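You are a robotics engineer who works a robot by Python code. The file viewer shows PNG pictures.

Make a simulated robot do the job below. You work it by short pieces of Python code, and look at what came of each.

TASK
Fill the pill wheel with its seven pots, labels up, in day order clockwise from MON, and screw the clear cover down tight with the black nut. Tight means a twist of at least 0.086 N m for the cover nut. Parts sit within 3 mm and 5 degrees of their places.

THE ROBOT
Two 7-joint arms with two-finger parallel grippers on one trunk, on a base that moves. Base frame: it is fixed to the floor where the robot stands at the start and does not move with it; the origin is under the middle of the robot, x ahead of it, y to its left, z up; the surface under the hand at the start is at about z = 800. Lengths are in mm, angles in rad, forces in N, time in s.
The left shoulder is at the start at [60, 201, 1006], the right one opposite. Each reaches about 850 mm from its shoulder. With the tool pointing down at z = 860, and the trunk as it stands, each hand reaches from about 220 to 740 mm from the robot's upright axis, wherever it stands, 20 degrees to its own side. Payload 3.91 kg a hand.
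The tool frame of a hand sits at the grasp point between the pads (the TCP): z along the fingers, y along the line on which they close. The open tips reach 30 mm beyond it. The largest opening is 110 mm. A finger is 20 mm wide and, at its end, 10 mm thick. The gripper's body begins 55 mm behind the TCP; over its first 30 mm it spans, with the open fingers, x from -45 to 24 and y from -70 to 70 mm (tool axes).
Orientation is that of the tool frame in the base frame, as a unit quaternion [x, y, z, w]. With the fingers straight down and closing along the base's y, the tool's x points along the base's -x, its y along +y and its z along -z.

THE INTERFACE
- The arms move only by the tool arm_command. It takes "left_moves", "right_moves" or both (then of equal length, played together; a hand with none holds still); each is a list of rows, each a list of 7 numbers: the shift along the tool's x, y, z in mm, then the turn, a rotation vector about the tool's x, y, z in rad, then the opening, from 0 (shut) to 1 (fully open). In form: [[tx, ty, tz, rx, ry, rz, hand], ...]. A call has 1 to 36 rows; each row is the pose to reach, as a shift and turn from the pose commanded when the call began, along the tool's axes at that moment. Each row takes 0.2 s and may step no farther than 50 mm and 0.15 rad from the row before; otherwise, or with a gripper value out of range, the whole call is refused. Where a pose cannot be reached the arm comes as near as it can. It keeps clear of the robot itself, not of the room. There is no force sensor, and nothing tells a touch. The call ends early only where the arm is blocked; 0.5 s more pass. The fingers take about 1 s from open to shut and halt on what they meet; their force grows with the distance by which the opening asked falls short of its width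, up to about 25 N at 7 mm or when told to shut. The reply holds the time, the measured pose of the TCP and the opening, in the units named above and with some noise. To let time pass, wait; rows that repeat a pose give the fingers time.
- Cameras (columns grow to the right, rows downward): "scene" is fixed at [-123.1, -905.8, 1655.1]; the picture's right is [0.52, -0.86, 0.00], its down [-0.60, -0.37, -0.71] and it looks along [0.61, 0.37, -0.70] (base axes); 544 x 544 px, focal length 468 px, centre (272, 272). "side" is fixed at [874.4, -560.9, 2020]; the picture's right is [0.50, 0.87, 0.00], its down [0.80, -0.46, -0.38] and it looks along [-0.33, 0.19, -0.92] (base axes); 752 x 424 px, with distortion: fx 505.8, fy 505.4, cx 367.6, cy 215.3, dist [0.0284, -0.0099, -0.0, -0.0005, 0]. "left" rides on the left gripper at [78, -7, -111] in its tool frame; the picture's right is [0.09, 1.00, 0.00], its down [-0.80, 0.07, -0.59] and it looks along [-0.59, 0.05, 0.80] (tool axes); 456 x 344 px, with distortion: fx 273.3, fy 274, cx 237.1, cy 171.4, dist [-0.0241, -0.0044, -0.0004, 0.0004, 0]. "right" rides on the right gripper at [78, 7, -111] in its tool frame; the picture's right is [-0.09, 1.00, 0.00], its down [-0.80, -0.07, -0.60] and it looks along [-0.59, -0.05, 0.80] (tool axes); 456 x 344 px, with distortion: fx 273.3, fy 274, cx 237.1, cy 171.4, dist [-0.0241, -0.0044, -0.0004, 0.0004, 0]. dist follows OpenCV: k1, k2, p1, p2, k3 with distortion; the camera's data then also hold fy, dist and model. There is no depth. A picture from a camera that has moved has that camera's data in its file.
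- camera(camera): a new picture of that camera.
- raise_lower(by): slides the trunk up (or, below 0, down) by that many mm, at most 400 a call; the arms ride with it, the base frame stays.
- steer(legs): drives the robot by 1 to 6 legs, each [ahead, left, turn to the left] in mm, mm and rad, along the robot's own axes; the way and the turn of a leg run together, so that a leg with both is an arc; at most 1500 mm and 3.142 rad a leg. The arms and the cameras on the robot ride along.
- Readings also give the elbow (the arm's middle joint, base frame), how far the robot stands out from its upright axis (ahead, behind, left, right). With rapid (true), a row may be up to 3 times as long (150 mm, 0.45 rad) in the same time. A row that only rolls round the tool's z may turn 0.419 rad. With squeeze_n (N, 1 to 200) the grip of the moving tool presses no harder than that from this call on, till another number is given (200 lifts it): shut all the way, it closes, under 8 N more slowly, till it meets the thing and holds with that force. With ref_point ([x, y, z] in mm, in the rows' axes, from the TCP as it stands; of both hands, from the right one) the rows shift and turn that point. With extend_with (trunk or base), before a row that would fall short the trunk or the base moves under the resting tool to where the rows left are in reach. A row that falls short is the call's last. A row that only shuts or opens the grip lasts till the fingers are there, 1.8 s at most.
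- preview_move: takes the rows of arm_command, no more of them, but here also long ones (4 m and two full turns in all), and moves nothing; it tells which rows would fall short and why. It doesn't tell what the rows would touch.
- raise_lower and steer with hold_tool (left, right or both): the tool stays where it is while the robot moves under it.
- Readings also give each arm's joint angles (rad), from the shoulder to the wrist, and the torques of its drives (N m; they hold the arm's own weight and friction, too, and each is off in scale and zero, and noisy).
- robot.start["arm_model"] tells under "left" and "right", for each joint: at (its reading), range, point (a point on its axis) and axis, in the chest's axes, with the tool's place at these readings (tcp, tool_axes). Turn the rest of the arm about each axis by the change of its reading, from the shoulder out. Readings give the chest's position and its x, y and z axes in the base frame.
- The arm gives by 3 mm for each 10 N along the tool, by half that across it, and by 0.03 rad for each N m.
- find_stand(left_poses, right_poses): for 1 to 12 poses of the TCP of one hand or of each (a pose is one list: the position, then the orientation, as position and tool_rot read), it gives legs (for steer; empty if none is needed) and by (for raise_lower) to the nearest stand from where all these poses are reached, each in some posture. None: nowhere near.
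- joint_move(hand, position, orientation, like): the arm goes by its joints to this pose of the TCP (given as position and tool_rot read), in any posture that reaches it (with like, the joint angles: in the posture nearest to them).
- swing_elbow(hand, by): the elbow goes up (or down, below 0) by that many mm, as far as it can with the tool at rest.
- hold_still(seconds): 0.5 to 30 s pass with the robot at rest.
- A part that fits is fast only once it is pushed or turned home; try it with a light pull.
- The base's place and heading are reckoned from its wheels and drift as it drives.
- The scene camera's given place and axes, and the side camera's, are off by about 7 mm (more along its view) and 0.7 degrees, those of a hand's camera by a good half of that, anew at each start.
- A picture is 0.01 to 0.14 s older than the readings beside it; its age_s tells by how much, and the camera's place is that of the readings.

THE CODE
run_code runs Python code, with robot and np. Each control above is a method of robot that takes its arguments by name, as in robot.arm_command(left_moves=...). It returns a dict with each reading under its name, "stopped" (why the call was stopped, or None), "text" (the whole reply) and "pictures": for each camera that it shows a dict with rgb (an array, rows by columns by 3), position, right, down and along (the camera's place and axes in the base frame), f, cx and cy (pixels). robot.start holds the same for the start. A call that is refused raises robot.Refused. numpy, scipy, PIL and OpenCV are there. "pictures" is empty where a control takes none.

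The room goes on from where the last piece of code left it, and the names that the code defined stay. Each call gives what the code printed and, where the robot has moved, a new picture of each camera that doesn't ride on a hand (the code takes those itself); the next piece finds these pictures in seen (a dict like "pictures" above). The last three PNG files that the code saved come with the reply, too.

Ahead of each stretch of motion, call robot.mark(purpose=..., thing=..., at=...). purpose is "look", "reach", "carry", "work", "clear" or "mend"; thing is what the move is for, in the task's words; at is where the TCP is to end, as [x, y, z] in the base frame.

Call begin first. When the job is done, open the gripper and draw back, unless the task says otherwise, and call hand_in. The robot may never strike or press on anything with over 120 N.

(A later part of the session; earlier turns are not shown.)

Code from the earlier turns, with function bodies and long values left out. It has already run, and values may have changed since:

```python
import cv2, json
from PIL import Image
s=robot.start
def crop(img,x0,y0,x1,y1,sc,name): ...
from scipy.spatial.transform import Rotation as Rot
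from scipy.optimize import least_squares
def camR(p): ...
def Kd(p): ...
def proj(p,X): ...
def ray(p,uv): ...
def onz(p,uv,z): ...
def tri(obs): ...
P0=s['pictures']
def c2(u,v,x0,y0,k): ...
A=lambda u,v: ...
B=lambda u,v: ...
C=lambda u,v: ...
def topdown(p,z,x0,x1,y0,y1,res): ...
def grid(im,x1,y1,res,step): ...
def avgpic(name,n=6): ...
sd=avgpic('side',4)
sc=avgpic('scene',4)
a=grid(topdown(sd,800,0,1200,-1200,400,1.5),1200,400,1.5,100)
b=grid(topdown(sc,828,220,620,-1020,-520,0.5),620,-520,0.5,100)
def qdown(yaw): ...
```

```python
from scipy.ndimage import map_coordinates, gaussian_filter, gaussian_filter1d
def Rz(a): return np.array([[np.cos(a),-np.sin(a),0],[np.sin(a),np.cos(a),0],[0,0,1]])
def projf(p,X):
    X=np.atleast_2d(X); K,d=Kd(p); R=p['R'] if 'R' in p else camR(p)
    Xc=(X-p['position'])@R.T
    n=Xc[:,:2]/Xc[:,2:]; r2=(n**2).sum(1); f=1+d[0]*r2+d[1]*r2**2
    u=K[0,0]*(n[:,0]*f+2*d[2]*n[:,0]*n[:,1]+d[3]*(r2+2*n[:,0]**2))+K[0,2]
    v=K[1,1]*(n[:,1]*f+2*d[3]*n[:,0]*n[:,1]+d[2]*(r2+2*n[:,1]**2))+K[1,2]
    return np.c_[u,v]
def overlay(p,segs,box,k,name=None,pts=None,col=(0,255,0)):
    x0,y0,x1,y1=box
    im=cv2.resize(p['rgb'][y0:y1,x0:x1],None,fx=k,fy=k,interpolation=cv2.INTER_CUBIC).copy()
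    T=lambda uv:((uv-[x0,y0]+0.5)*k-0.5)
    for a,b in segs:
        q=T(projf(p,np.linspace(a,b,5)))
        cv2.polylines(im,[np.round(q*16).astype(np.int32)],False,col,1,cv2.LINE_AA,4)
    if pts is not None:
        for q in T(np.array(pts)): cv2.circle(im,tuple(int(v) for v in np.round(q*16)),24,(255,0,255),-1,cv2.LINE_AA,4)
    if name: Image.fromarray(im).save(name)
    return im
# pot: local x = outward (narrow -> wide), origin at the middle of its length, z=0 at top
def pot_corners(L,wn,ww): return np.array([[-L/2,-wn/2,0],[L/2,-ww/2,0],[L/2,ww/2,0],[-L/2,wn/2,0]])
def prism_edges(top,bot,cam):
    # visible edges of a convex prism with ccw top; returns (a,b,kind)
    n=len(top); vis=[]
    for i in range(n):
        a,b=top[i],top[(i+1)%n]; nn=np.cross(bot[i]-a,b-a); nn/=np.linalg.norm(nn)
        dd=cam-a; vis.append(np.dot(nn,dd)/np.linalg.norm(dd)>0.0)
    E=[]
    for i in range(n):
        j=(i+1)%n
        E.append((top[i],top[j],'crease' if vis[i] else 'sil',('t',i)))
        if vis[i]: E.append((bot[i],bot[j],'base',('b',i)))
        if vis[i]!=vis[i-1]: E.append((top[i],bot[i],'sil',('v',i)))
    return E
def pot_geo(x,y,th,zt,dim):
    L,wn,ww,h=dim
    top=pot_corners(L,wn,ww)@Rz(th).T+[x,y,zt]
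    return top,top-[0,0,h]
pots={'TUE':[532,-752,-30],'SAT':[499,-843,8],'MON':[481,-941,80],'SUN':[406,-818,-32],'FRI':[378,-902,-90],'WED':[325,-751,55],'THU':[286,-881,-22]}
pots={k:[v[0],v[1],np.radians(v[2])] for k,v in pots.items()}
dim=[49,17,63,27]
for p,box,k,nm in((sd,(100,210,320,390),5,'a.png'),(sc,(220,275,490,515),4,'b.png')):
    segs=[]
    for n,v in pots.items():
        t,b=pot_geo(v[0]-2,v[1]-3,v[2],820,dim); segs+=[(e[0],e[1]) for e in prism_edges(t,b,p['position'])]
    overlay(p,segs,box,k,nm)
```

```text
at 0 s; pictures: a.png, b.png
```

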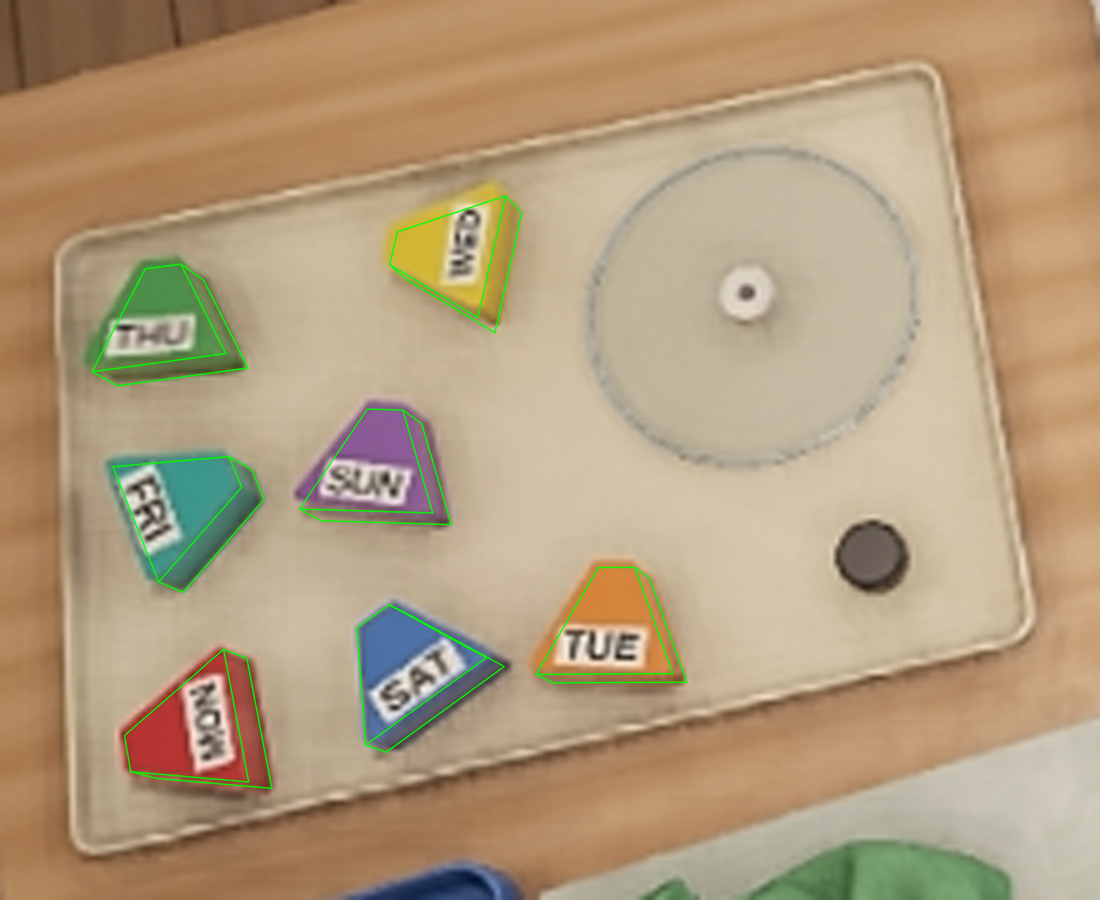

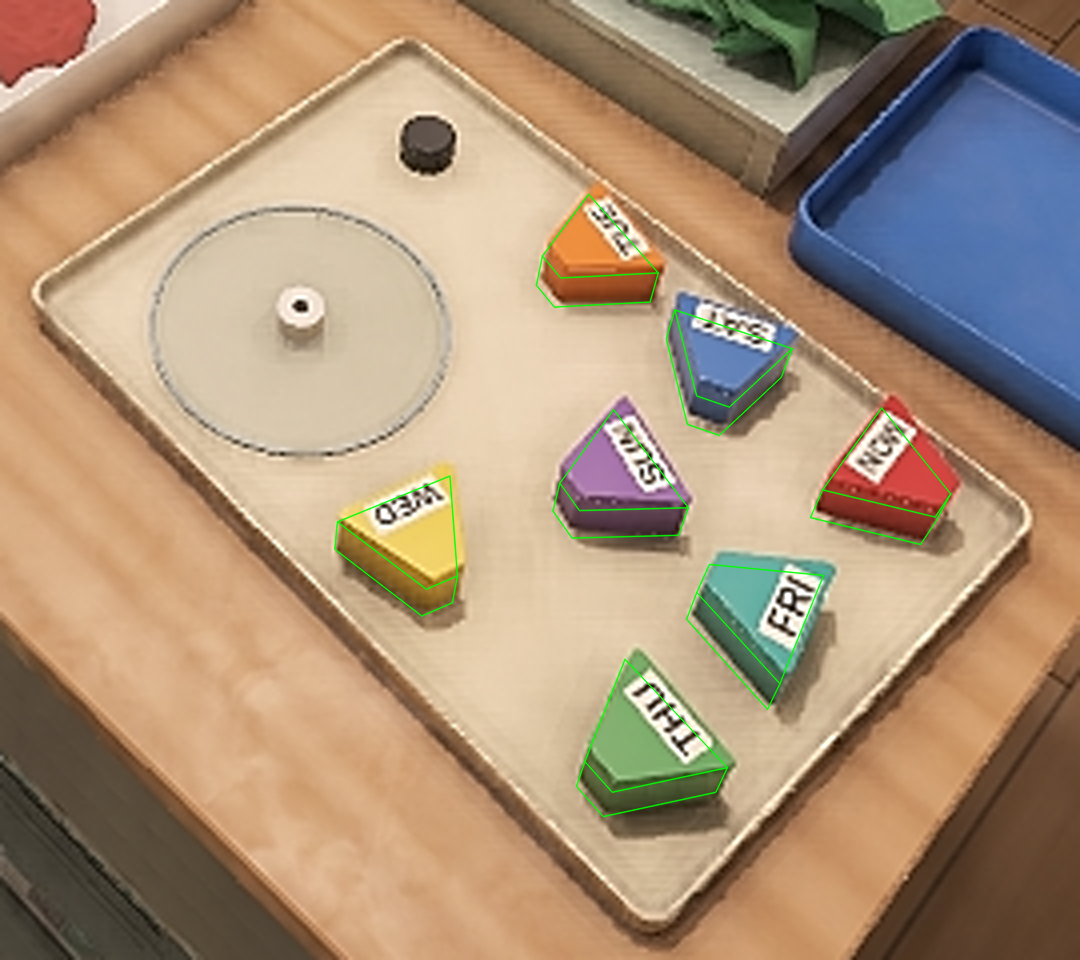

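```python
def prep(p):
    if 'F' not in p:
        p['F']=p['rgb'].astype(np.float32)
    if 'R' not in p: p['R']=camR(p)
    p['position']=np.array(p['position'],float)
    return p
def samp(F,pts):
    sh=pts.shape[:-1]; q=pts.reshape(-1,2)
    out=np.stack([map_coordinates(F[...,c],[q[:,1],q[:,0]],order=1,mode='nearest') for c in range(3)],-1)
    return out.reshape(*sh,3)
def search(p,uv,nrm,tan,R,kind,minc=4):
    st=0.25; ts=np.arange(-R-2,R+2+1e-6,st)
    prof=0
    for o in(-1,0,1):
        prof=prof+samp(p['F'],uv[:,None,:]+ts[None,:,None]*nrm[:,None,:]+o*tan[:,None,:])/3
    if kind=='ridge':
        g=-gaussian_filter1d(prof.mean(-1),1.0/st,axis=1,order=2,mode='nearest')/st**2*1.5
    elif kind=='valley':
        g=gaussian_filter1d(prof.mean(-1),1.0/st,axis=1,order=2,mode='nearest')/st**2*1.5
    elif kind=='up':
        g=gaussian_filter1d(prof.mean(-1),0.6/st,axis=1,order=1,mode='nearest')/st
    elif kind=='down':
        g=-gaussian_filter1d(prof.mean(-1),0.6/st,axis=1,order=1,mode='nearest')/st
    elif kind=='chroma':
        ch=prof/(prof.sum(-1,keepdims=True)+30)*400
        g=np.linalg.norm(gaussian_filter1d(ch,0.6/st,axis=1,order=1,mode='nearest'),axis=-1)/st
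    else:
        g=np.linalg.norm(gaussian_filter1d(prof,0.6/st,axis=1,order=1,mode='nearest'),axis=-1)/st/1.5
    ismax=np.zeros_like(g,bool); ismax[:,1:-1]=(g[:,1:-1]>=g[:,:-2])&(g[:,1:-1]>g[:,2:])
    w=np.exp(-0.5*(ts/(R*0.8))**2)*(np.abs(ts)<=R)
    sc_=np.where(ismax,g*w,0)
    i=np.clip(sc_.argmax(1),1,len(ts)-2); ar=np.arange(len(i))
    a,b,c=g[ar,i-1],g[ar,i],g[ar,i+1]
    den=(a-2*b+c); den[np.abs(den)<1e-9]=-1e-9
    t=ts[i]+st*np.clip(0.5*(a-c)/den,-1,1)
    ok=(sc_[ar,i]>0)&(b>minc)
    return t,ok
def edgefit(geo,x0,Rs=(4,3,2,1.5),prior=None,step=3.0,verbose=True,trim=0.1,fs=0.4):
    # geo(x) -> list of (pic, edges[(a,b,kind or None)], maskfn or None)
    x=np.array(x0,float)
    for R in Rs:
        G=geo(x); M=[]
        for p,E,mf in G:
            idx=[];fr=[];Q=[];N=[]
            H,W=p['rgb'].shape[:2]
            for j,e in enumerate(E):
                if e[2] is None: continue
                a,b=e[0],e[1]; ab=projf(p,np.array([a,b])); Lp=np.linalg.norm(ab[1]-ab[0])
                if not np.isfinite(Lp) or Lp>2000 or Lp<1e-3: continue
                tr=0 if (len(e)>3 and e[3]=='arc') else min(0.4,max(trim,2.0/Lp))
                n=max(1,int(Lp*(1-2*tr)/step)); f=tr+(np.arange(n)+0.5)/n*(1-2*tr)
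                X=a+f[:,None]*(b-a); uv=projf(p,X); t=projf(p,X+(b-a)*0.01)-uv; t/=np.linalg.norm(t,axis=1)[:,None]
                nr=np.c_[-t[:,1],t[:,0]]
                tt,ok=search(p,uv,nr,t,R,e[2])
                ok&=(uv[:,0]>4)&(uv[:,0]<W-5)&(uv[:,1]>4)&(uv[:,1]<H-5)
                if mf is not None: ok&=mf(X,uv,j)
                for k in np.where(ok)[0]:
                    idx.append(j);fr.append(f[k]);Q.append(uv[k]+tt[k]*nr[k]);N.append(nr[k])
            M.append((np.array(idx,int),np.array(fr),np.array(Q).reshape(-1,2),np.array(N).reshape(-1,2)))
        def res(x,split=False):
            out=[]
            for (p,E,mf),(idx,fr,Q,N) in zip(geo(x),M):
                if len(idx)==0: out.append(np.zeros(0)); continue
                Aa=np.array([e[0] for e in E])[idx];Bb=np.array([e[1] for e in E])[idx]
                out.append(((projf(p,Aa+fr[:,None]*(Bb-Aa))-Q)*N).sum(1)*p.get('w',1.0))
            if split: return out
            if prior is not None: out.append(np.atleast_1d(prior(x)))
            return np.concatenate(out)
        nd=sum(len(m[0]) for m in M)
        def loss(z):
            r=np.empty((3,len(z))); t=1+z
            r[0]=np.log1p(z); r[1]=1/t; r[2]=-1/t**2
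            r[0,nd:]=z[nd:]; r[1,nd:]=1; r[2,nd:]=0
            return r
        sol=least_squares(res,x,loss=loss,f_scale=max(fs,R*0.25),x_scale='jac',max_nfev=25); x=sol.x
    rs=res(x,True)
    try: sd_=np.sqrt(np.diag(np.linalg.inv(sol.jac.T@sol.jac)))*0.4
    except Exception: sd_=None
    if verbose: print('n',[len(r) for r in rs],'mad',[round(float(np.median(np.abs(r)))*1.48,2) if len(r) else None for r in rs])
    return x,dict(M=M,rs=rs,sd=sd_)
def prism_all(top,bot,cam,sil='edge',crease=None,base='chroma'):
    n=len(top); nn=np.cross(bot-top,np.roll(top,-1,0)-top); nn/=np.linalg.norm(nn,axis=1)[:,None]
    dd=cam-top; c=(nn*dd).sum(1)/np.linalg.norm(dd,axis=1); vis=c>0
    E=[]
    for i in range(n):
        j=(i+1)%n
        E.append((top[i],top[j],(crease if c[i]>0.15 else None) if vis[i] else sil))
        E.append((bot[i],bot[j],base if vis[i] else None))
        E.append((top[i],bot[i],sil if vis[i]!=vis[i-1] else None))
    return E
def adj(p,d):
    q=dict(p); q['position']=p['position']+d[:3]; q['R']=p['R']@Rot.from_rotvec(d[3:6]).as_matrix().T; return q
prep(sd);prep(sc)
names=['MON','TUE','WED','THU','FRI','SAT','SUN']
def geo1(x):
    out=[]
    for p,d in((sd,x[26:32]),(sc,x[32:38])):
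        q=adj(p,d);E=[]
        for i in range(7):
            t,b=pot_geo(*x[3*i:3*i+3],x[21],x[22:26]); E+=prism_all(t,b,q['position'],sil='chroma',crease='edge' if p is sc else None)
        out.append((q,E,None))
    return out
x0=np.r_[np.concatenate([np.array(pots[n])+[-2,-3,0] for n in names]),825,dim,np.zeros(12)]
pr=lambda x:np.r_[x[26:29]/5,x[29:32]/0.008,x[32:35]/5,x[35:38]/0.008]*0.5
x1,info=edgefit(geo1,x0,prior=pr,Rs=(4,3,2,1.5),step=2)
for i,n in enumerate(names): print(n,x1[3*i:3*i+2],np.degrees(x1[3*i+2]).round(1))
print(x1[21:26],x1[26:29],np.degrees(x1[29:32]),x1[32:35],np.degrees(x1[35:38]))
for (q,E,_),box,k,nm in zip(geo1(x1),((100,210,320,390),(220,275,490,515)),(5,4),('a.png','b.png')):
    overlay(q,[(e[0],e[1]) for e in E if e[2]],box,k,nm)
```

```text
n [214, 343] mad [0.36, 0.3]
MON [ 476.69 -943.33] 78.0
TUE [ 527.69 -755.4 ] -33.4
WED [ 319.1  -753.89] 59.1
THU [ 280.39 -883.57] -25.6
FRI [ 373.11 -907.35] -91.3
SAT [ 496.82 -843.72] 7.5
SUN [ 401.09 -818.78] -37.6
[825.69  48.08  18.43  65.11  33.85] [-0.28  0.94 -0.14] [-0.15 -0.02 -0.27] [ 0.28 -0.94  0.14] [0.1  0.36 0.12]
at 0 s; pictures: a.png, b.png
```

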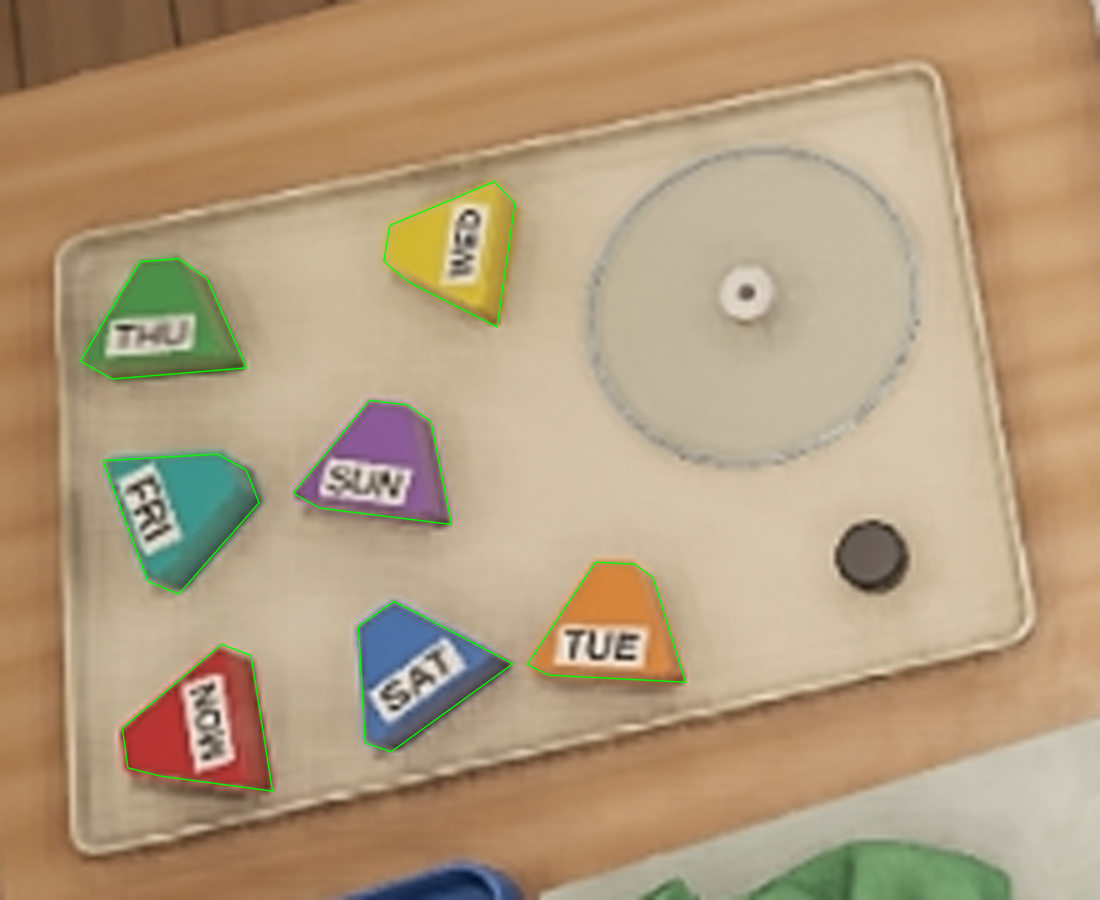

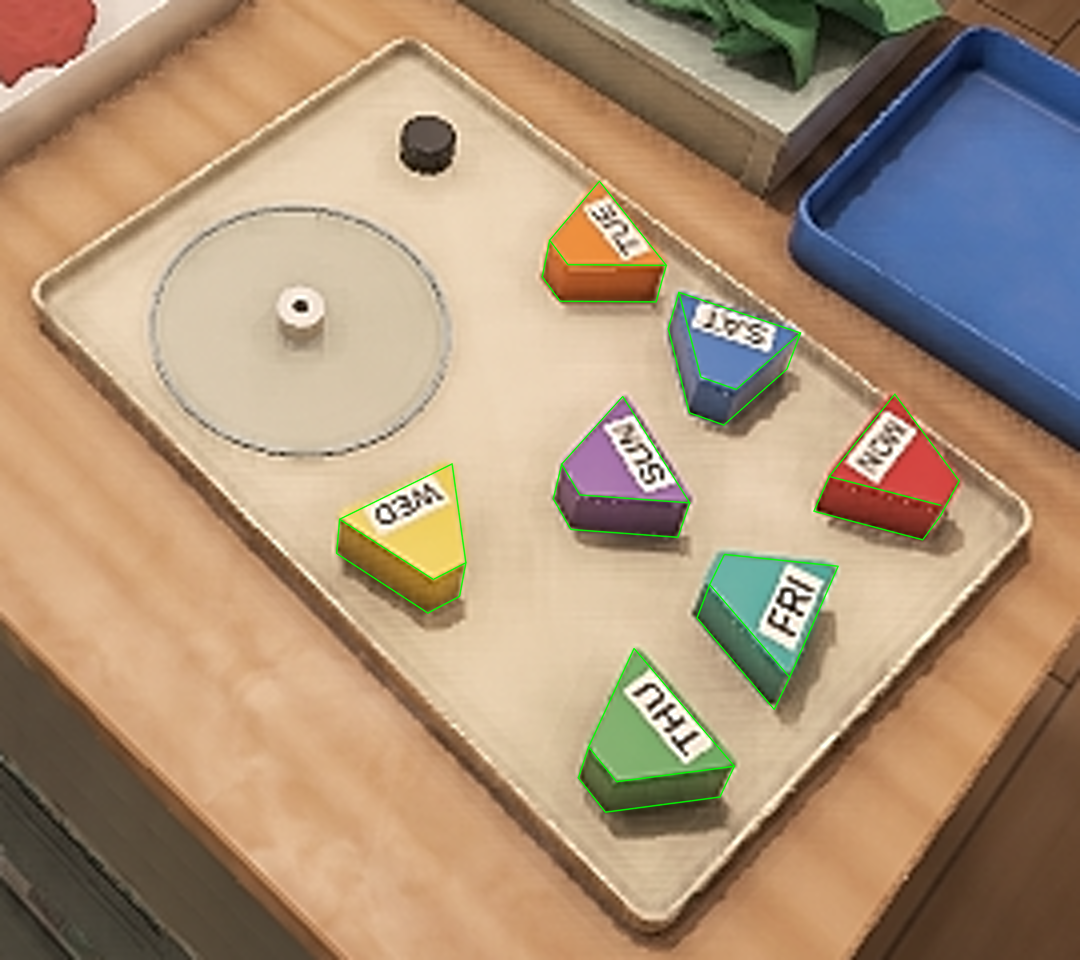

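```python
sdA=adj(sd,x1[26:32]); scA=adj(sc,x1[32:38])
for i,n in enumerate(names): pots[n]=x1[3*i:3*i+3].copy()
dim=x1[22:26].copy()
D7=2*np.pi/7
def hept(cx,cy,th,ap,z):
    a=th-D7/2+np.arange(7)*D7
    return np.c_[cx+ap/np.cos(D7/2)*np.cos(a),cy+ap/np.cos(D7/2)*np.sin(a),np.full(7,z)]
def geo2(x):
    out=[]
    for q in(sdA,scA):
        o=hept(x[0],x[1],x[2],x[4],x[3]); h=hept(x[0],x[1],x[2],26,x[3]); E=[]
        for i in range(7):
            E.append((o[i],o[(i+1)%7],'ridge')); E.append((h[i],o[i],'ridge'))
        out.append((q,E,None))
    return out
D_=lambda u,v:c2(u,v,155,135,10)
print(tri([(sdA,B(463,220)),(scA,D_(185,322))]),tri([(sdA,B(235,290)),(scA,D_(330,410))]),tri([(sdA,B(183,520)),(scA,D_(555,397))]),tri([(sdA,B(347,742)),(scA,D_(700,285))]))
print('post top',tri([(sdA,B(548,458)),(scA,D_(426,127))]),'post shoulder',tri([(sdA,B(505,475)),(scA,D_(432,207))]),'post base',tri([(sdA,B(474,493)),(scA,D_(438,268))]))
x2,info=edgefit(geo2,[917,21,np.radians(168),808,79],Rs=(3,2,1.5),step=1.5)
print(x2,np.degrees(x2[2]))
ims=[overlay(q,[(e[0],e[1]) for e in E if e[2]],box,k) for (q,E,_),box,k in zip(geo2(x2),((530,260,650,360),(155,135,245,195)),(8,10))]
Image.fromarray(ims[0]).save('a.png');Image.fromarray(ims[1]).save('b.png')
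print('table corners',tri([(sdA,(533,113)),(scA,(20.5,226.5))]),tri([(sdA,(657,354)),(scA,D_(517,58))]))
# arm model
AM=s['arm_model']
def fk(hand,q,full=False):
    m=AM[hand]; R=np.eye(3); t=np.zeros(3); pts=[];axs=[]
    for i in range(7):
        ax=np.array(m['axis'][i]);ax=ax/np.linalg.norm(ax);p=np.array(m['point'][i])
        pts.append(R@p+t);axs.append(R@ax)
        Ri=Rot.from_rotvec(ax*(q[i]-m['at'][i])).as_matrix()
        t=R@(p-Ri@p)+t; R=R@Ri
    P=R@np.array(m['tcp'])+t; T=R@np.array(m['tool_axes']).T
    return (P,T,np.array(pts),np.array(axs)) if full else (P,T)
def ik(hand,P,T,q0,it=60):
    q=np.array(q0,float); rg=np.array(AM[hand]['range'])
    for _ in range(it):
        p,t,pts,axs=fk(hand,q,True)
        e=np.r_[(P-p)/300,Rot.from_matrix(T@t.T).as_rotvec()]
        if np.linalg.norm(e)<1e-4:break
        J=np.vstack([np.cross(axs,p-pts).T/300,axs.T])
        dq=J.T@np.linalg.solve(J@J.T+1e-3*np.eye(6),e)
        dq*=min(1,0.3/np.abs(dq).max()); q=np.clip(q+dq,rg[:,0]+0.02,rg[:,1]-0.02)
    return q,np.linalg.norm(e[:3])*300,np.linalg.norm(e[3:])
def Tdown(yaw): return Rz(yaw)@np.diag([-1.,1,-1])
for h in('left','right'):
    p,t,pts,axs=fk(h,s[h+'_joint angles'],True); print(h,p,np.linalg.norm(pts[3]-pts[1]),np.linalg.norm(pts[5]-pts[3]),np.linalg.norm(p-pts[5]))
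```

```text
(array([852.28,  70.07, 815.87]), [array([-0.87,  1.44]), array([-1.19, -0.49])]) (array([835.21,  -4.  , 816.51]), [array([-0.91,  1.49]), array([-1.26, -0.49])]) (array([882.45, -59.06, 813.25]), [array([-0.78,  1.25]), array([-1.03, -0.37])]) (array([957.71, -61.33, 816.37]), [array([-1.2,  1.9]), array([-1.5 , -0.53])])
post top (array([920.06,  16.01, 870.57]), [array([-1.15,  1.85]), array([-1.44, -0.59])]) post shoulder (array([918.86,  16.7 , 841.49]), [array([-1.12,  1.8 ]), array([-1.42, -0.57])]) post base (array([919.19,  17.3 , 817.95]), [array([-1.01,  1.63]), array([-1.3 , -0.51])])
n [202, 102] mad [0.16, 0.43]
[921.25  22.39   2.91 806.56  78.91] 166.7248383293936
table corners (array([398.17, 257.58, 799.73]), [array([-0.31,  0.67]), array([-0.72, -0.31])]) (array([1075.76,  102.32,  795.27]), [array([-0.54,  0.86]), array([-0.62, -0.25])])
left [374.56 -14.66 150.18] 338.06367743749826 311.95201554013164 205.00019511925908
right [ 303.52 -383.94  119.06] 337.9610184611208 312.036440183591 205.0001219519394
at 0 s; pictures: a.png, b.png
```

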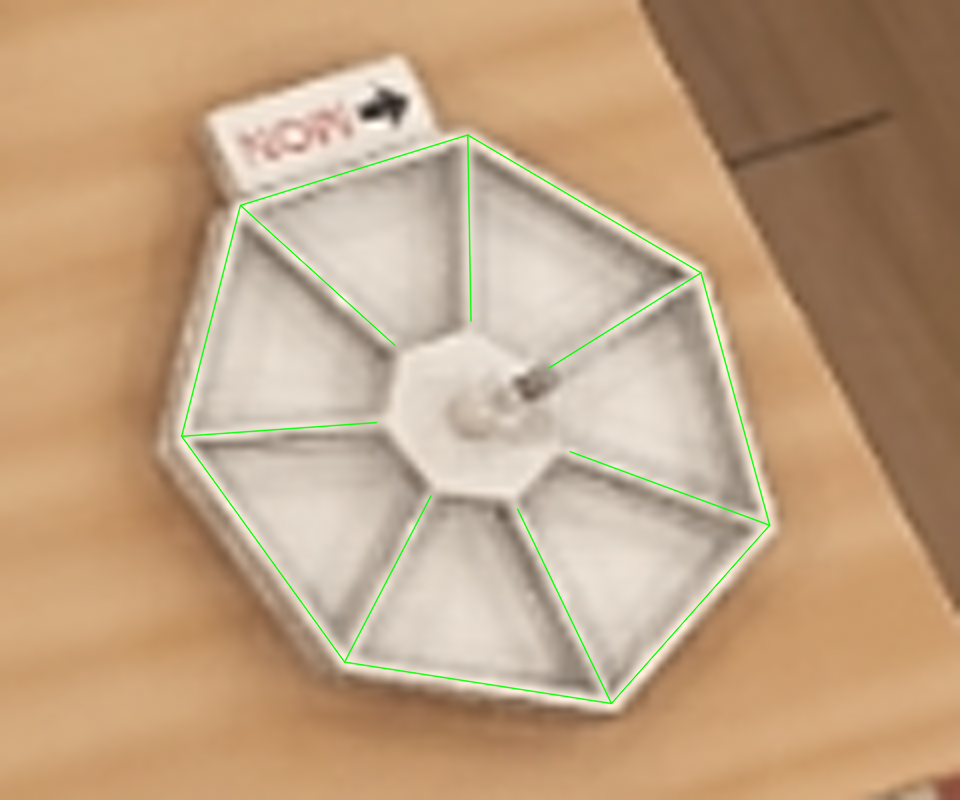

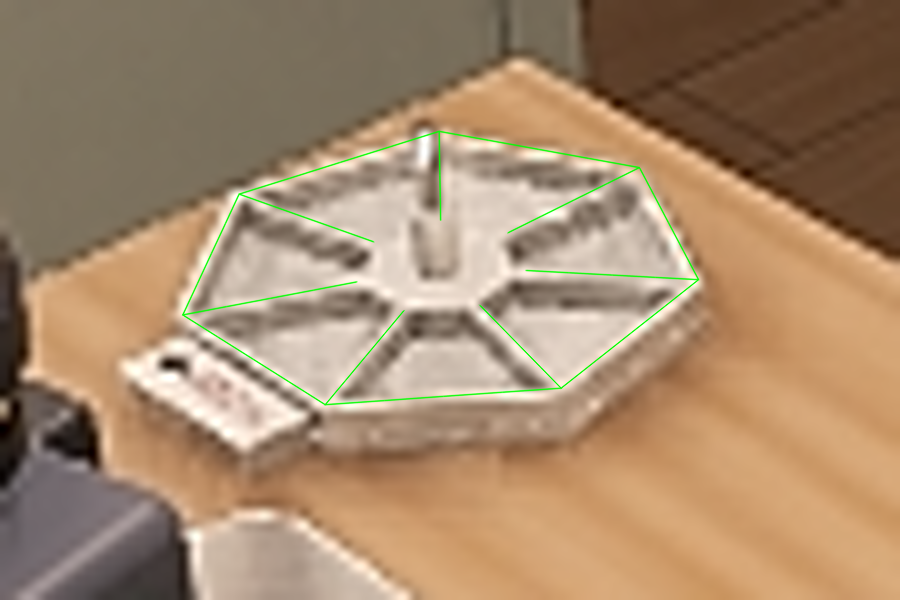

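```python
def toolpose(r,h):
    return np.array(r[h+'_position'],float),Rot.from_quat(r[h+'_tool_rot']).as_matrix()
ims=[]
for h in('left','right'):
    p=prep(dict(P0[h])); P,T=toolpose(s,h)
    print(h,'cam in tool',T.T@(p['position']-P)); print(p['R']@T)
    # rectify on plane tool x=10
    ys=np.arange(-100,100,0.2); zs=np.arange(45,-60,-0.2)
    YY,ZZ=np.meshgrid(ys,zs); X=np.c_[np.full(YY.size,10.),YY.ravel(),ZZ.ravel()]@T.T+P
    uv=projf(p,X).astype(np.float32)
    im=cv2.remap(p['rgb'],uv[:,0].reshape(YY.shape),uv[:,1].reshape(YY.shape),cv2.INTER_CUBIC)
    im=np.clip((im/255.)**0.6*255,0,255).astype(np.uint8)
    for y in range(-100,100,10): cv2.line(im,(int((y+100)/.2),0),(int((y+100)/.2),im.shape[0]),(0,255,255),1); cv2.putText(im,str(y),(int((y+100)/.2)+2,12),0,0.4,(0,0,255),1)
    for z in range(-50,45,10): cv2.line(im,(0,int((45-z)/.2)),(im.shape[1],int((45-z)/.2)),(0,255,255),1); cv2.putText(im,str(z),(2,int((45-z)/.2)-2),0,0.4,(0,0,255),1)
    ims.append(im)
Image.fromarray(np.vstack(ims)).save('a.png')
crop(np.clip((P0['left']['rgb']/255.)**0.6*255,0,255).astype(np.uint8),0,90,456,290,3,'b.png')
```

```text
left cam in tool [  77.74   -6.38 -109.8 ]
[[ 0.09  1.   -0.  ]
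 [-0.8   0.07 -0.6 ]
 [-0.59  0.05  0.8 ]]
right cam in tool [  78.62    6.42 -112.03]
[[-0.09  1.    0.  ]
 [-0.8  -0.07 -0.6 ]
 [-0.59 -0.05  0.8 ]]
at 0 s; pictures: a.png, b.png
```

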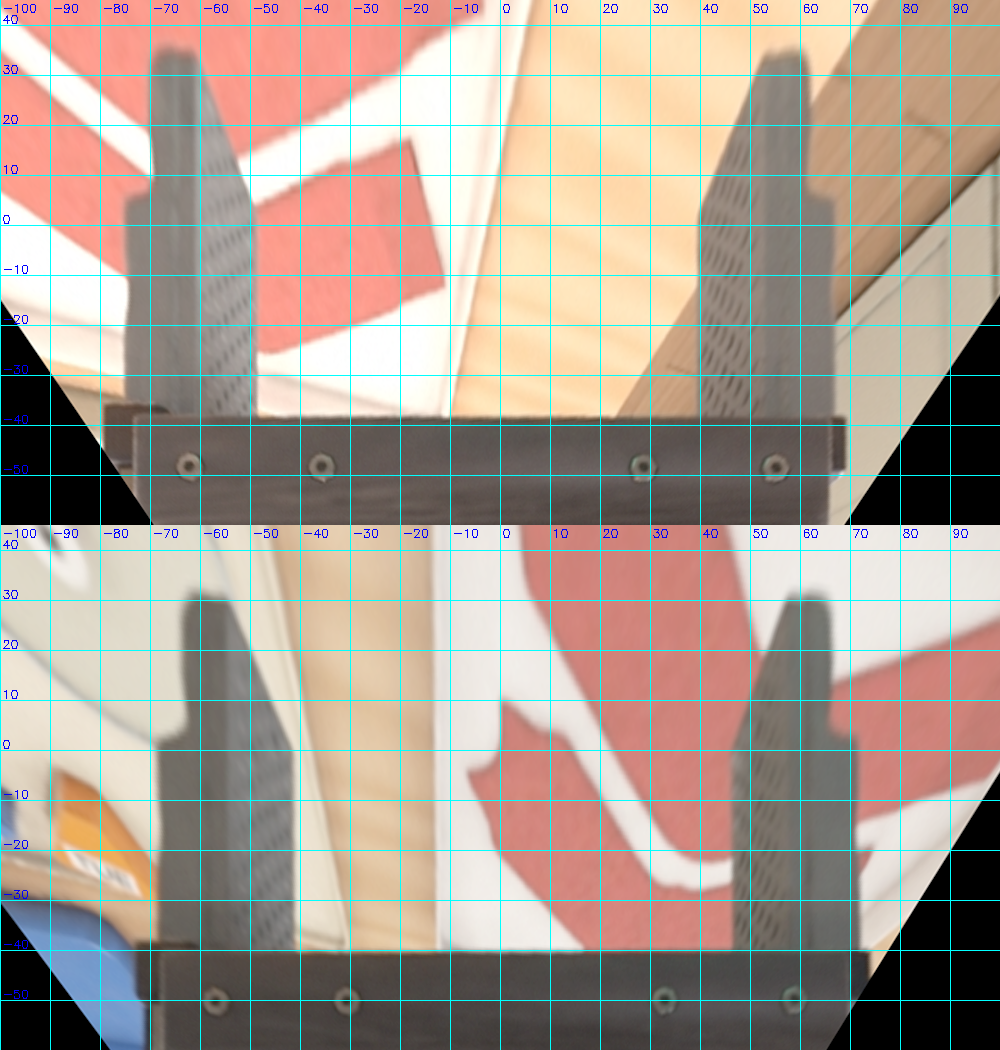

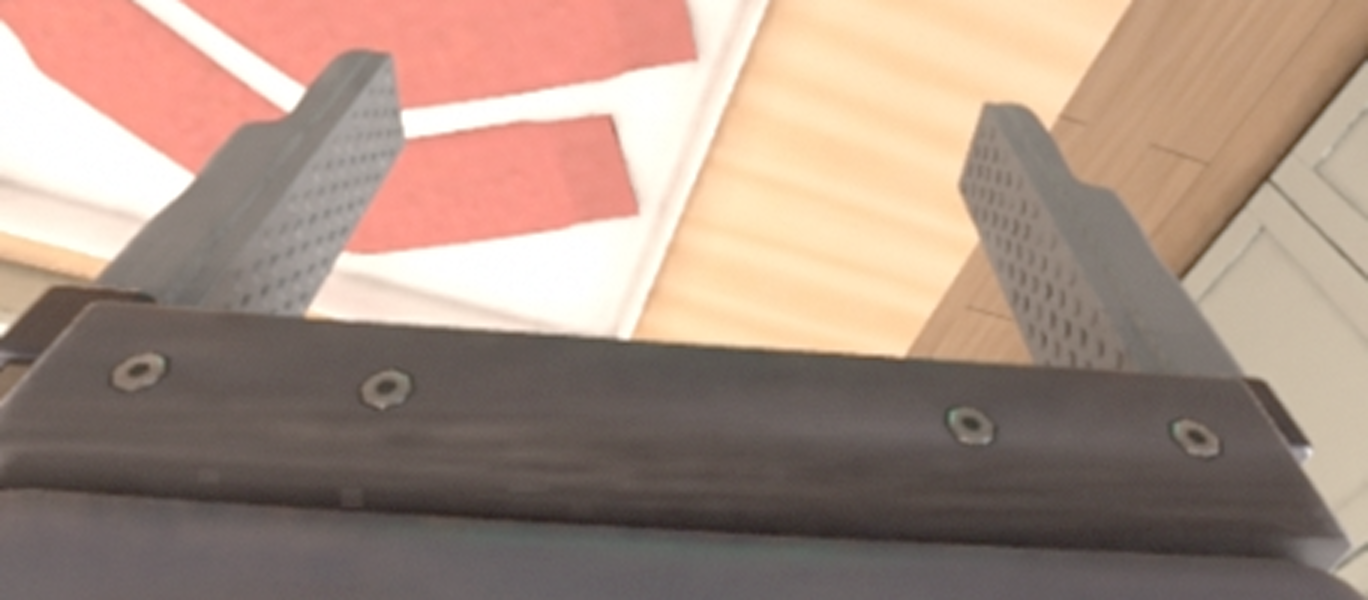

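```python
def shots(name,n=4):
    ps=[robot.camera(camera=name)['pictures'][name] for i in range(n)]
    q=dict(ps[-1]); F=np.mean([p['rgb'].astype(np.float32) for p in ps],0)
    q['F']=F; q['rgb']=np.clip(F+0.5,0,255).astype(np.uint8)
    q['position']=np.mean([p['position'] for p in ps],0)
    for k in('right','down','along'): q[k]=np.mean([p[k] for p in ps],0)
    q['R']=camR(q); q['all']=[(p['position'],p['along'],p['right']) for p in ps]; q['hand']=name
    return q
H0={h:shots(h,6) for h in('left','right')}
np.set_printoptions(precision=4)
for h in H0:
    for a in H0[h]['all']: print(h,*a)
np.set_printoptions(precision=2)
print(robot.camera(camera='left')['text'])
print(robot.preview_move(left_moves=[[0,0,10,0,0,0,1]]))
```

```text
left [ 299.4  -23.7 1264.6] [ 0.5916  0.0545 -0.8044] [-0.0883  0.9961  0.0026]
left [ 299.4  -23.7 1264.6] [ 0.5916  0.0545 -0.8044] [-0.0883  0.9961  0.0026]
left [ 299.4  -23.7 1264.6] [ 0.5916  0.0545 -0.8044] [-0.0883  0.9961  0.0026]
left [ 299.4  -23.7 1264.6] [ 0.5916  0.0545 -0.8044] [-0.0883  0.9961  0.0026]
left [ 299.4  -23.7 1264.6] [ 0.5916  0.0545 -0.8044] [-0.0883  0.9961  0.0026]
left [ 299.4  -23.7 1264.6] [ 0.5916  0.0545 -0.8044] [-0.0883  0.9961  0.0026]
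right [ 227.8 -379.3 1235.4] [ 0.5922 -0.0528 -0.8041] [ 0.0886  0.9961 -0.0001]
right [ 227.8 -379.3 1235.4] [ 0.5922 -0.0528 -0.8041] [ 0.0886  0.9961 -0.0001]
right [ 227.8 -379.3 1235.4] [ 0.5922 -0.0528 -0.8041] [ 0.0886  0.9961 -0.0001]
right [ 227.8 -379.3 1235.4] [ 0.5922 -0.0528 -0.8041] [ 0.0886  0.9961 -0.0001]
right [ 227.8 -379.3 1235.4] [ 0.5922 -0.0528 -0.8041] [ 0.0886  0.9961 -0.0001]
right [ 227.8 -379.3 1235.4] [ 0.5922 -0.0528 -0.8041] [ 0.0886  0.9961 -0.0001]
taken
{'stopped': None, 'text': 'every row is in reach', 'every row is in reach': '', 'pictures': {}}
at 0 s; pictures: scene, side
```

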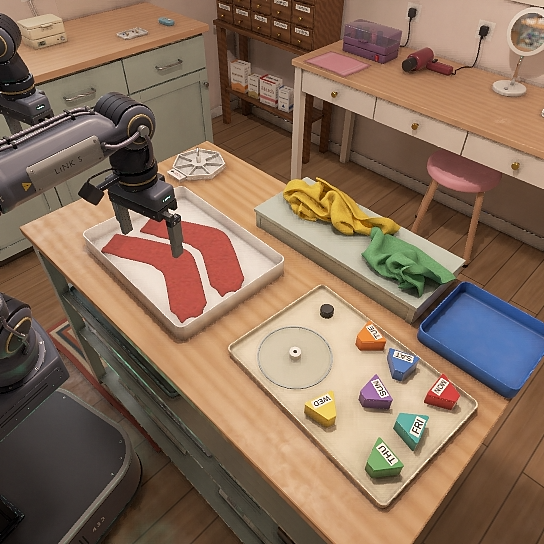

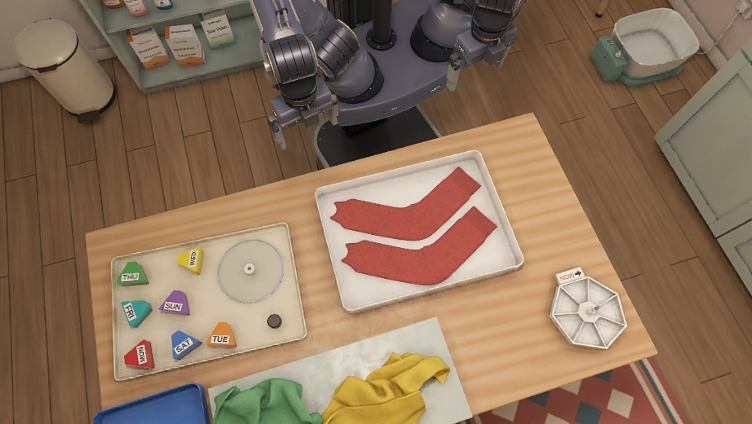

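```python
def nomR(h):
    sg=1 if h=='left' else -1
    al=np.array([-0.5920,sg*0.0528,0.8042]);al/=np.linalg.norm(al)
    r=np.array([sg*0.0528,0.5920,0]);r/=np.linalg.norm(r)
    return np.array([r,np.cross(al,r),al])
NOMP={'left':np.array([78,-7,-111.]),'right':np.array([78,7,-111.])}
def tool_from_pic(p,h):
    T=camR(p).T@nomR(h); return np.array(p['position'])-T@NOMP[h],T
def toolcam(p,h,d):
    q=dict(p); q['position']=NOMP[h]+d[:3]; q['R']=nomR(h)@Rot.from_rotvec(d[3:6]).as_matrix().T; return q
def finger_edges(w,t1=10,t2=15,hw=10,zt=30,ch=0):
    E=[]
    for sg in(-1,1):
        y=sg*w/2
        E.append((np.array([hw-ch,y+sg*t1,5]),np.array([hw-ch,y+sg*t1,25]),'edge'))
        E.append((np.array([hw-ch,y+sg*t2,-30]),np.array([hw-ch,y+sg*t2,-3]),'edge'))
        E.append((np.array([-hw,y,-25]),np.array([-hw,y,zt-1]),'edge'))
        E.append((np.array([-hw,y,zt]),np.array([hw,y,zt]),'edge'))
        E.append((np.array([hw,y+sg*1,zt]),np.array([hw,y+sg*8,zt]),'edge'))
    return E
CAL={}
ims=[]
for h in('left','right'):
    print(h,tool_from_pic(H0[h],h)[0],s[h+'_position'])
    def g(x):
        q=toolcam(H0[h],h,x[:6])
        E=finger_edges(109.9,x[6],x[7])
        E.append((np.array([24,-55,x[8]]),np.array([24,55,x[8]]),'edge'))
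        return [(q,E,None)]
    x0=np.r_[0,4.0 if h=='left' else -1,0,0,0,0,10,15,-54.5]
    if h=='left': x0[2]=-2
    x,info=edgefit(g,x0,Rs=(8,5,3,2,1.5),step=1.5,prior=lambda x:np.r_[x[:3]/3,x[3:6]/0.006,(x[6]-10)/0.5,(x[7]-15)/0.5]*0.8)
    print(x[:3],np.degrees(x[3:6]),x[6:],'sd',info['sd'][:3],np.degrees(info['sd'][3:6]))
    CAL[h]=x[:6].copy()
    q,E,_=g(x)[0]
    ims.append(overlay(q,[(e[0],e[1]) for e in E],(0,90,456,240),3,pts=info['M'][0][2][::3]))
Image.fromarray(np.vstack(ims)).save('a.png')
```

```text
left [ 377.34  -16.46 1153.58] [376.7, -17.1, 1154.5]
n [410] mad [0.17]
[-3.5   4.45  1.01] [-0.08 -0.02 -0.11] [  8.54  12.96 -56.28] sd [0.25 0.33 0.21] [0.08 0.13 0.08]
right [ 305.82 -386.3  1124.42] [306.2, -385.5, 1123.2]
n [394] mad [0.21]
[-1.79 -2.77  0.24] [-0.14 -0.02 -0.08] [  8.19  12.86 -55.86] sd [0.26 0.36 0.21] [0.09 0.13 0.09]
at 0 s; pictures: a.png
```

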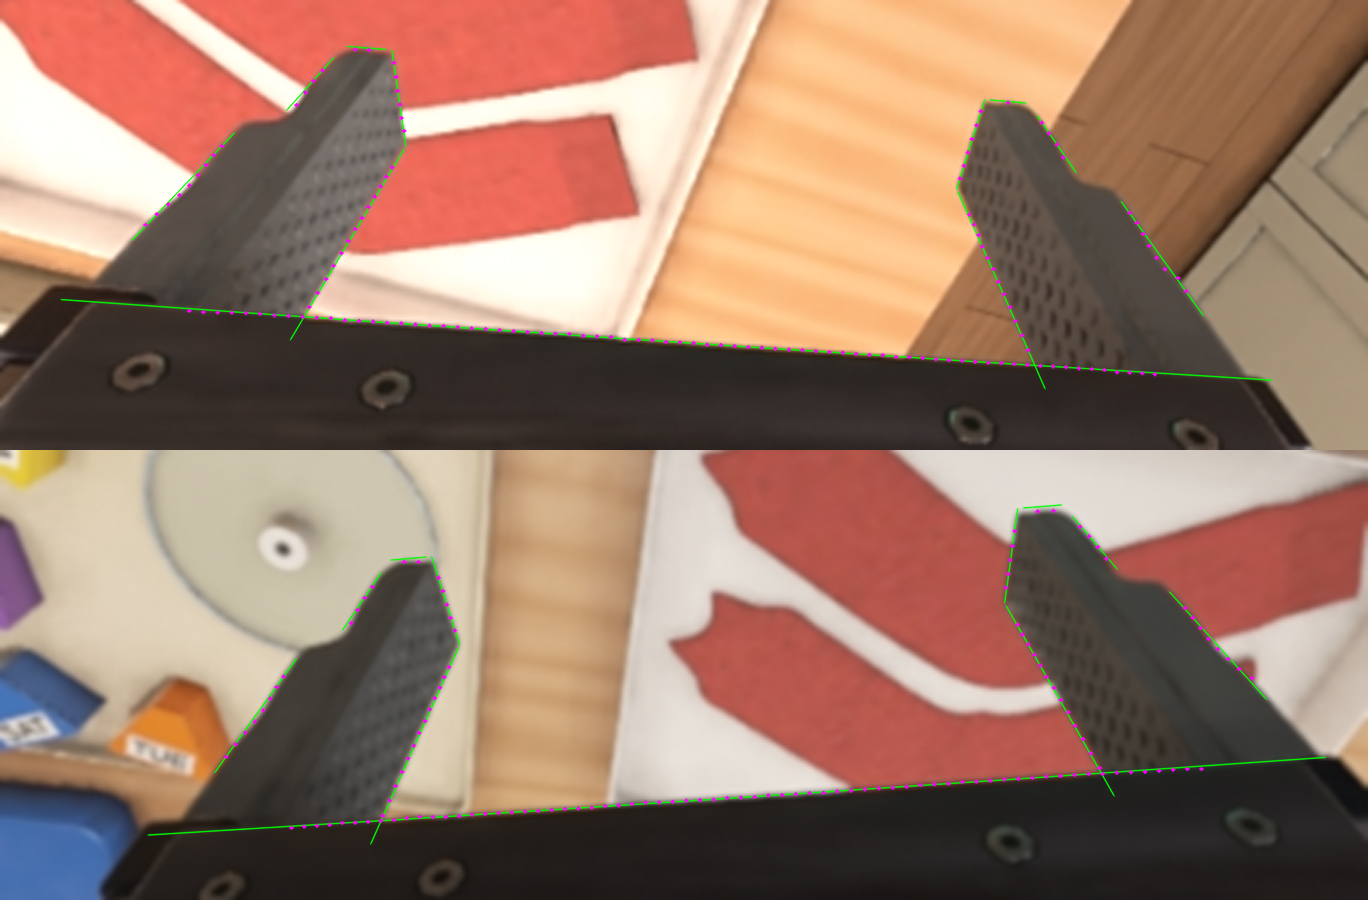

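```python
TH=np.radians(-13.13)
def w2t(p): return (Rz(-TH)@np.r_[p[0],p[1],0])[:2]
def t2w(p): return (Rz(TH)@np.r_[p[0],p[1],0])[:2]
print('leg',w2t(onz(scA,[(103.7,379.7)],0)[0]),'corners',w2t([398,258]),w2t([1076,102]),w2t([115,-955]))
print('cabinet floor',[w2t(q) for q in onz(sdA,[(655,140),(722,268)],0)],'footbath',w2t(onz(sdA,[(592,57)],100)[0]))
print('cabinet top',[w2t(q) for q in onz(scA,[(207,24),(40,84)],900)],[w2t(q) for q in onz(scA,[(213,143)],0)])
for n in names: print(n,w2t(pots[n]),np.degrees(pots[n][2]-TH).round(0))
WH=np.array([920,19.,np.radians(166.8)]); print('wheel',w2t(WH))
wrap=lambda a:(a+np.pi)%(2*np.pi)-np.pi
def slot(n,W,r=50.):
    a=W[2]-names.index(n)*D7; return np.array([W[0]+r*np.cos(a),W[1]+r*np.sin(a),a])
def torobot(p,st): 
    d=Rz(-st[2])@np.r_[p[0]-st[0],p[1]-st[1],0]; return np.array([d[0],d[1],wrap(p[2]-st[2])])
def stand(u,v,phi): return np.r_[t2w([u,v]),TH+np.radians(phi)]
def track(hand,q,poses):
    out=[]
    p0,T0=fk(hand,q); y0=poses[0][1]
    for (Pa,ya),(Pb,yb) in zip(poses[:-1],poses[1:]):
        for f in np.linspace(0,1,12)[1:]:
            q,e,er=ik(hand,Pa+(Pb-Pa)*f,Tdown(ya+(yb-ya)*f),q)
        out.append((q.copy(),e,er))
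    return out
SB=stand(790,690,-88)
plan={'MON':('right',1),'TUE':('left',-1),'WED':('left',1),'THU':('right',1),'FRI':('right',-1),'SAT':('left',1),'SUN':('right',-1)}
vA={'MON':-713,'TUE':-713,'WED':-700,'THU':-700,'FRI':-740,'SAT':-740,'SUN':-620}
for n in names:
    h,sg=plan[n]; SA=stand(45,vA[n],0)
    a=torobot(pots[n],SA); b=torobot(slot(n,WH),SB)
    ya=wrap(a[2]-sg*np.pi/2); yb=wrap(b[2]-sg*np.pi/2)
    if h=='right' and yb<-2.2: yb+=2*np.pi
    q0=np.array(s[h+'_joint angles']); p0=fk(h,q0)[0]
    o=track(h,q0,[(p0,0),(np.r_[a[:2],-50],ya),(np.r_[a[:2],-156],ya),(np.r_[b[:2],-150],yb)])
    print(n,h,a[:2],np.degrees(ya).round(),b[:2],np.degrees(yb).round())
    for q,e,er in o[1:]: print('    ',q,round(e,1),round(er,3))
```

```text
leg [354.3  309.81] corners [328.99 341.67] [1024.7   343.76] [ 328.93 -903.91]
cabinet floor [array([ 199.04, 1265.02]), array([ 821.26, 1221.76])] footbath [-250.42 1128.2 ]
cabinet top [array([1643.16, 1057.38]), array([740.61, 976.1 ])] [array([1901.93, 1437.22])]
MON [ 678.52 -810.38] 91.0
TUE [ 685.49 -615.78] -20.0
WED [ 482.01 -661.69] 72.0
THU [ 473.77 -796.77] -12.0
FRI [ 569.47 -798.88] -78.0
SAT [ 675.49 -708.81] 21.0
SUN [ 576.6  -706.26] -24.0
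wheel [891.63 227.49]
MON right [633.52 -97.38] 1.0 [463.97  35.46] 178.0
     [-0.29  1.14 -0.24  0.9  -0.14  1.19  0.22] 0.0 0.0
     [-0.28  0.95  0.39  1.52 -0.73  1.05 -2.08] 0.0 0.0
TUE left [640.49  97.22] 70.0 [425.58  55.69] -53.0
     [-0.29  1.16 -0.24  0.84 -0.13  1.22  1.45] 0.0 0.0
     [-0.26  0.72  0.18  1.82 -0.6   0.86 -0.07] 0.0 0.0
WED left [437.01  38.31] -18.0 [417.46  98.31] 75.0
     [-0.43  0.77 -0.01  1.76 -0.43  0.82  0.44] 0.0 0.0
     [-0.66  0.68 -0.45  1.91 -0.09  0.71  1.67] 0.0 0.0
THU right [428.77 -96.77] -102.0 [445.72 131.23] 24.0
     [-0.46  0.68 -0.21  1.87 -0.31  0.74  2.32] 0.0 0.0
     [-0.48  1.1   0.38  1.33 -0.68  1.11  0.71] 0.0 0.0
FRI right [524.47 -58.88] 12.0 [489.08 129.66] 152.0
     [-0.42  0.9  -0.17  1.44 -0.25  0.93  0.26] 0.0 0.0
     [-0.45  1.17  0.4   1.15 -0.7   1.19 -1.63] 0.0 0.0
SAT left [630.49  31.19] -69.0 [514.89  94.79] -79.0
     [-0.24  1.21  0.17  0.8  -0.52  1.29 -0.72] 0.0 0.0
     [-0.13  0.83  0.19  1.52 -0.58  0.99 -0.75] 0.0 0.0
SUN right [531.6  -86.26] 66.0 [503.71  52.86] 49.0
     [-0.34  0.88 -0.14  1.44 -0.29  0.94 -0.71] 0.0 0.0
     [-0.62  1.02 -0.17  1.31 -0.18  1.   -0.23] 0.0 0.0
at 0 s; pictures: none, as the robot has not moved
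```

```python
crop(sc['rgb'],0,0,260,290,4,'a.png')
crop(sd['rgb'],560,0,752,424,3,'b.png')
for z in(0,): print([w2t(q) for q in onz(scA,[(2,263),(20,252),(208,142)],z)])
for z in(700,750,800,850,900): print(z,[w2t(q) for q in onz(scA,[(207,24),(40,84)],z)])
```

```text
[array([ 359.87, 1288.51]), array([ 461.66, 1303.83]), array([1886.51, 1472.56])]
700 [array([2055.43, 1578.62]), array([ 913.86, 1475.82])]
750 [array([1952.36, 1448.31]), array([ 870.55, 1350.89])]
800 [array([1849.29, 1318.  ]), array([ 827.23, 1225.96])]
850 [array([1746.23, 1187.69]), array([ 783.92, 1101.03])]
900 [array([1643.16, 1057.38]), array([740.61, 976.1 ])]
at 0 s; pictures: a.png, b.png
```

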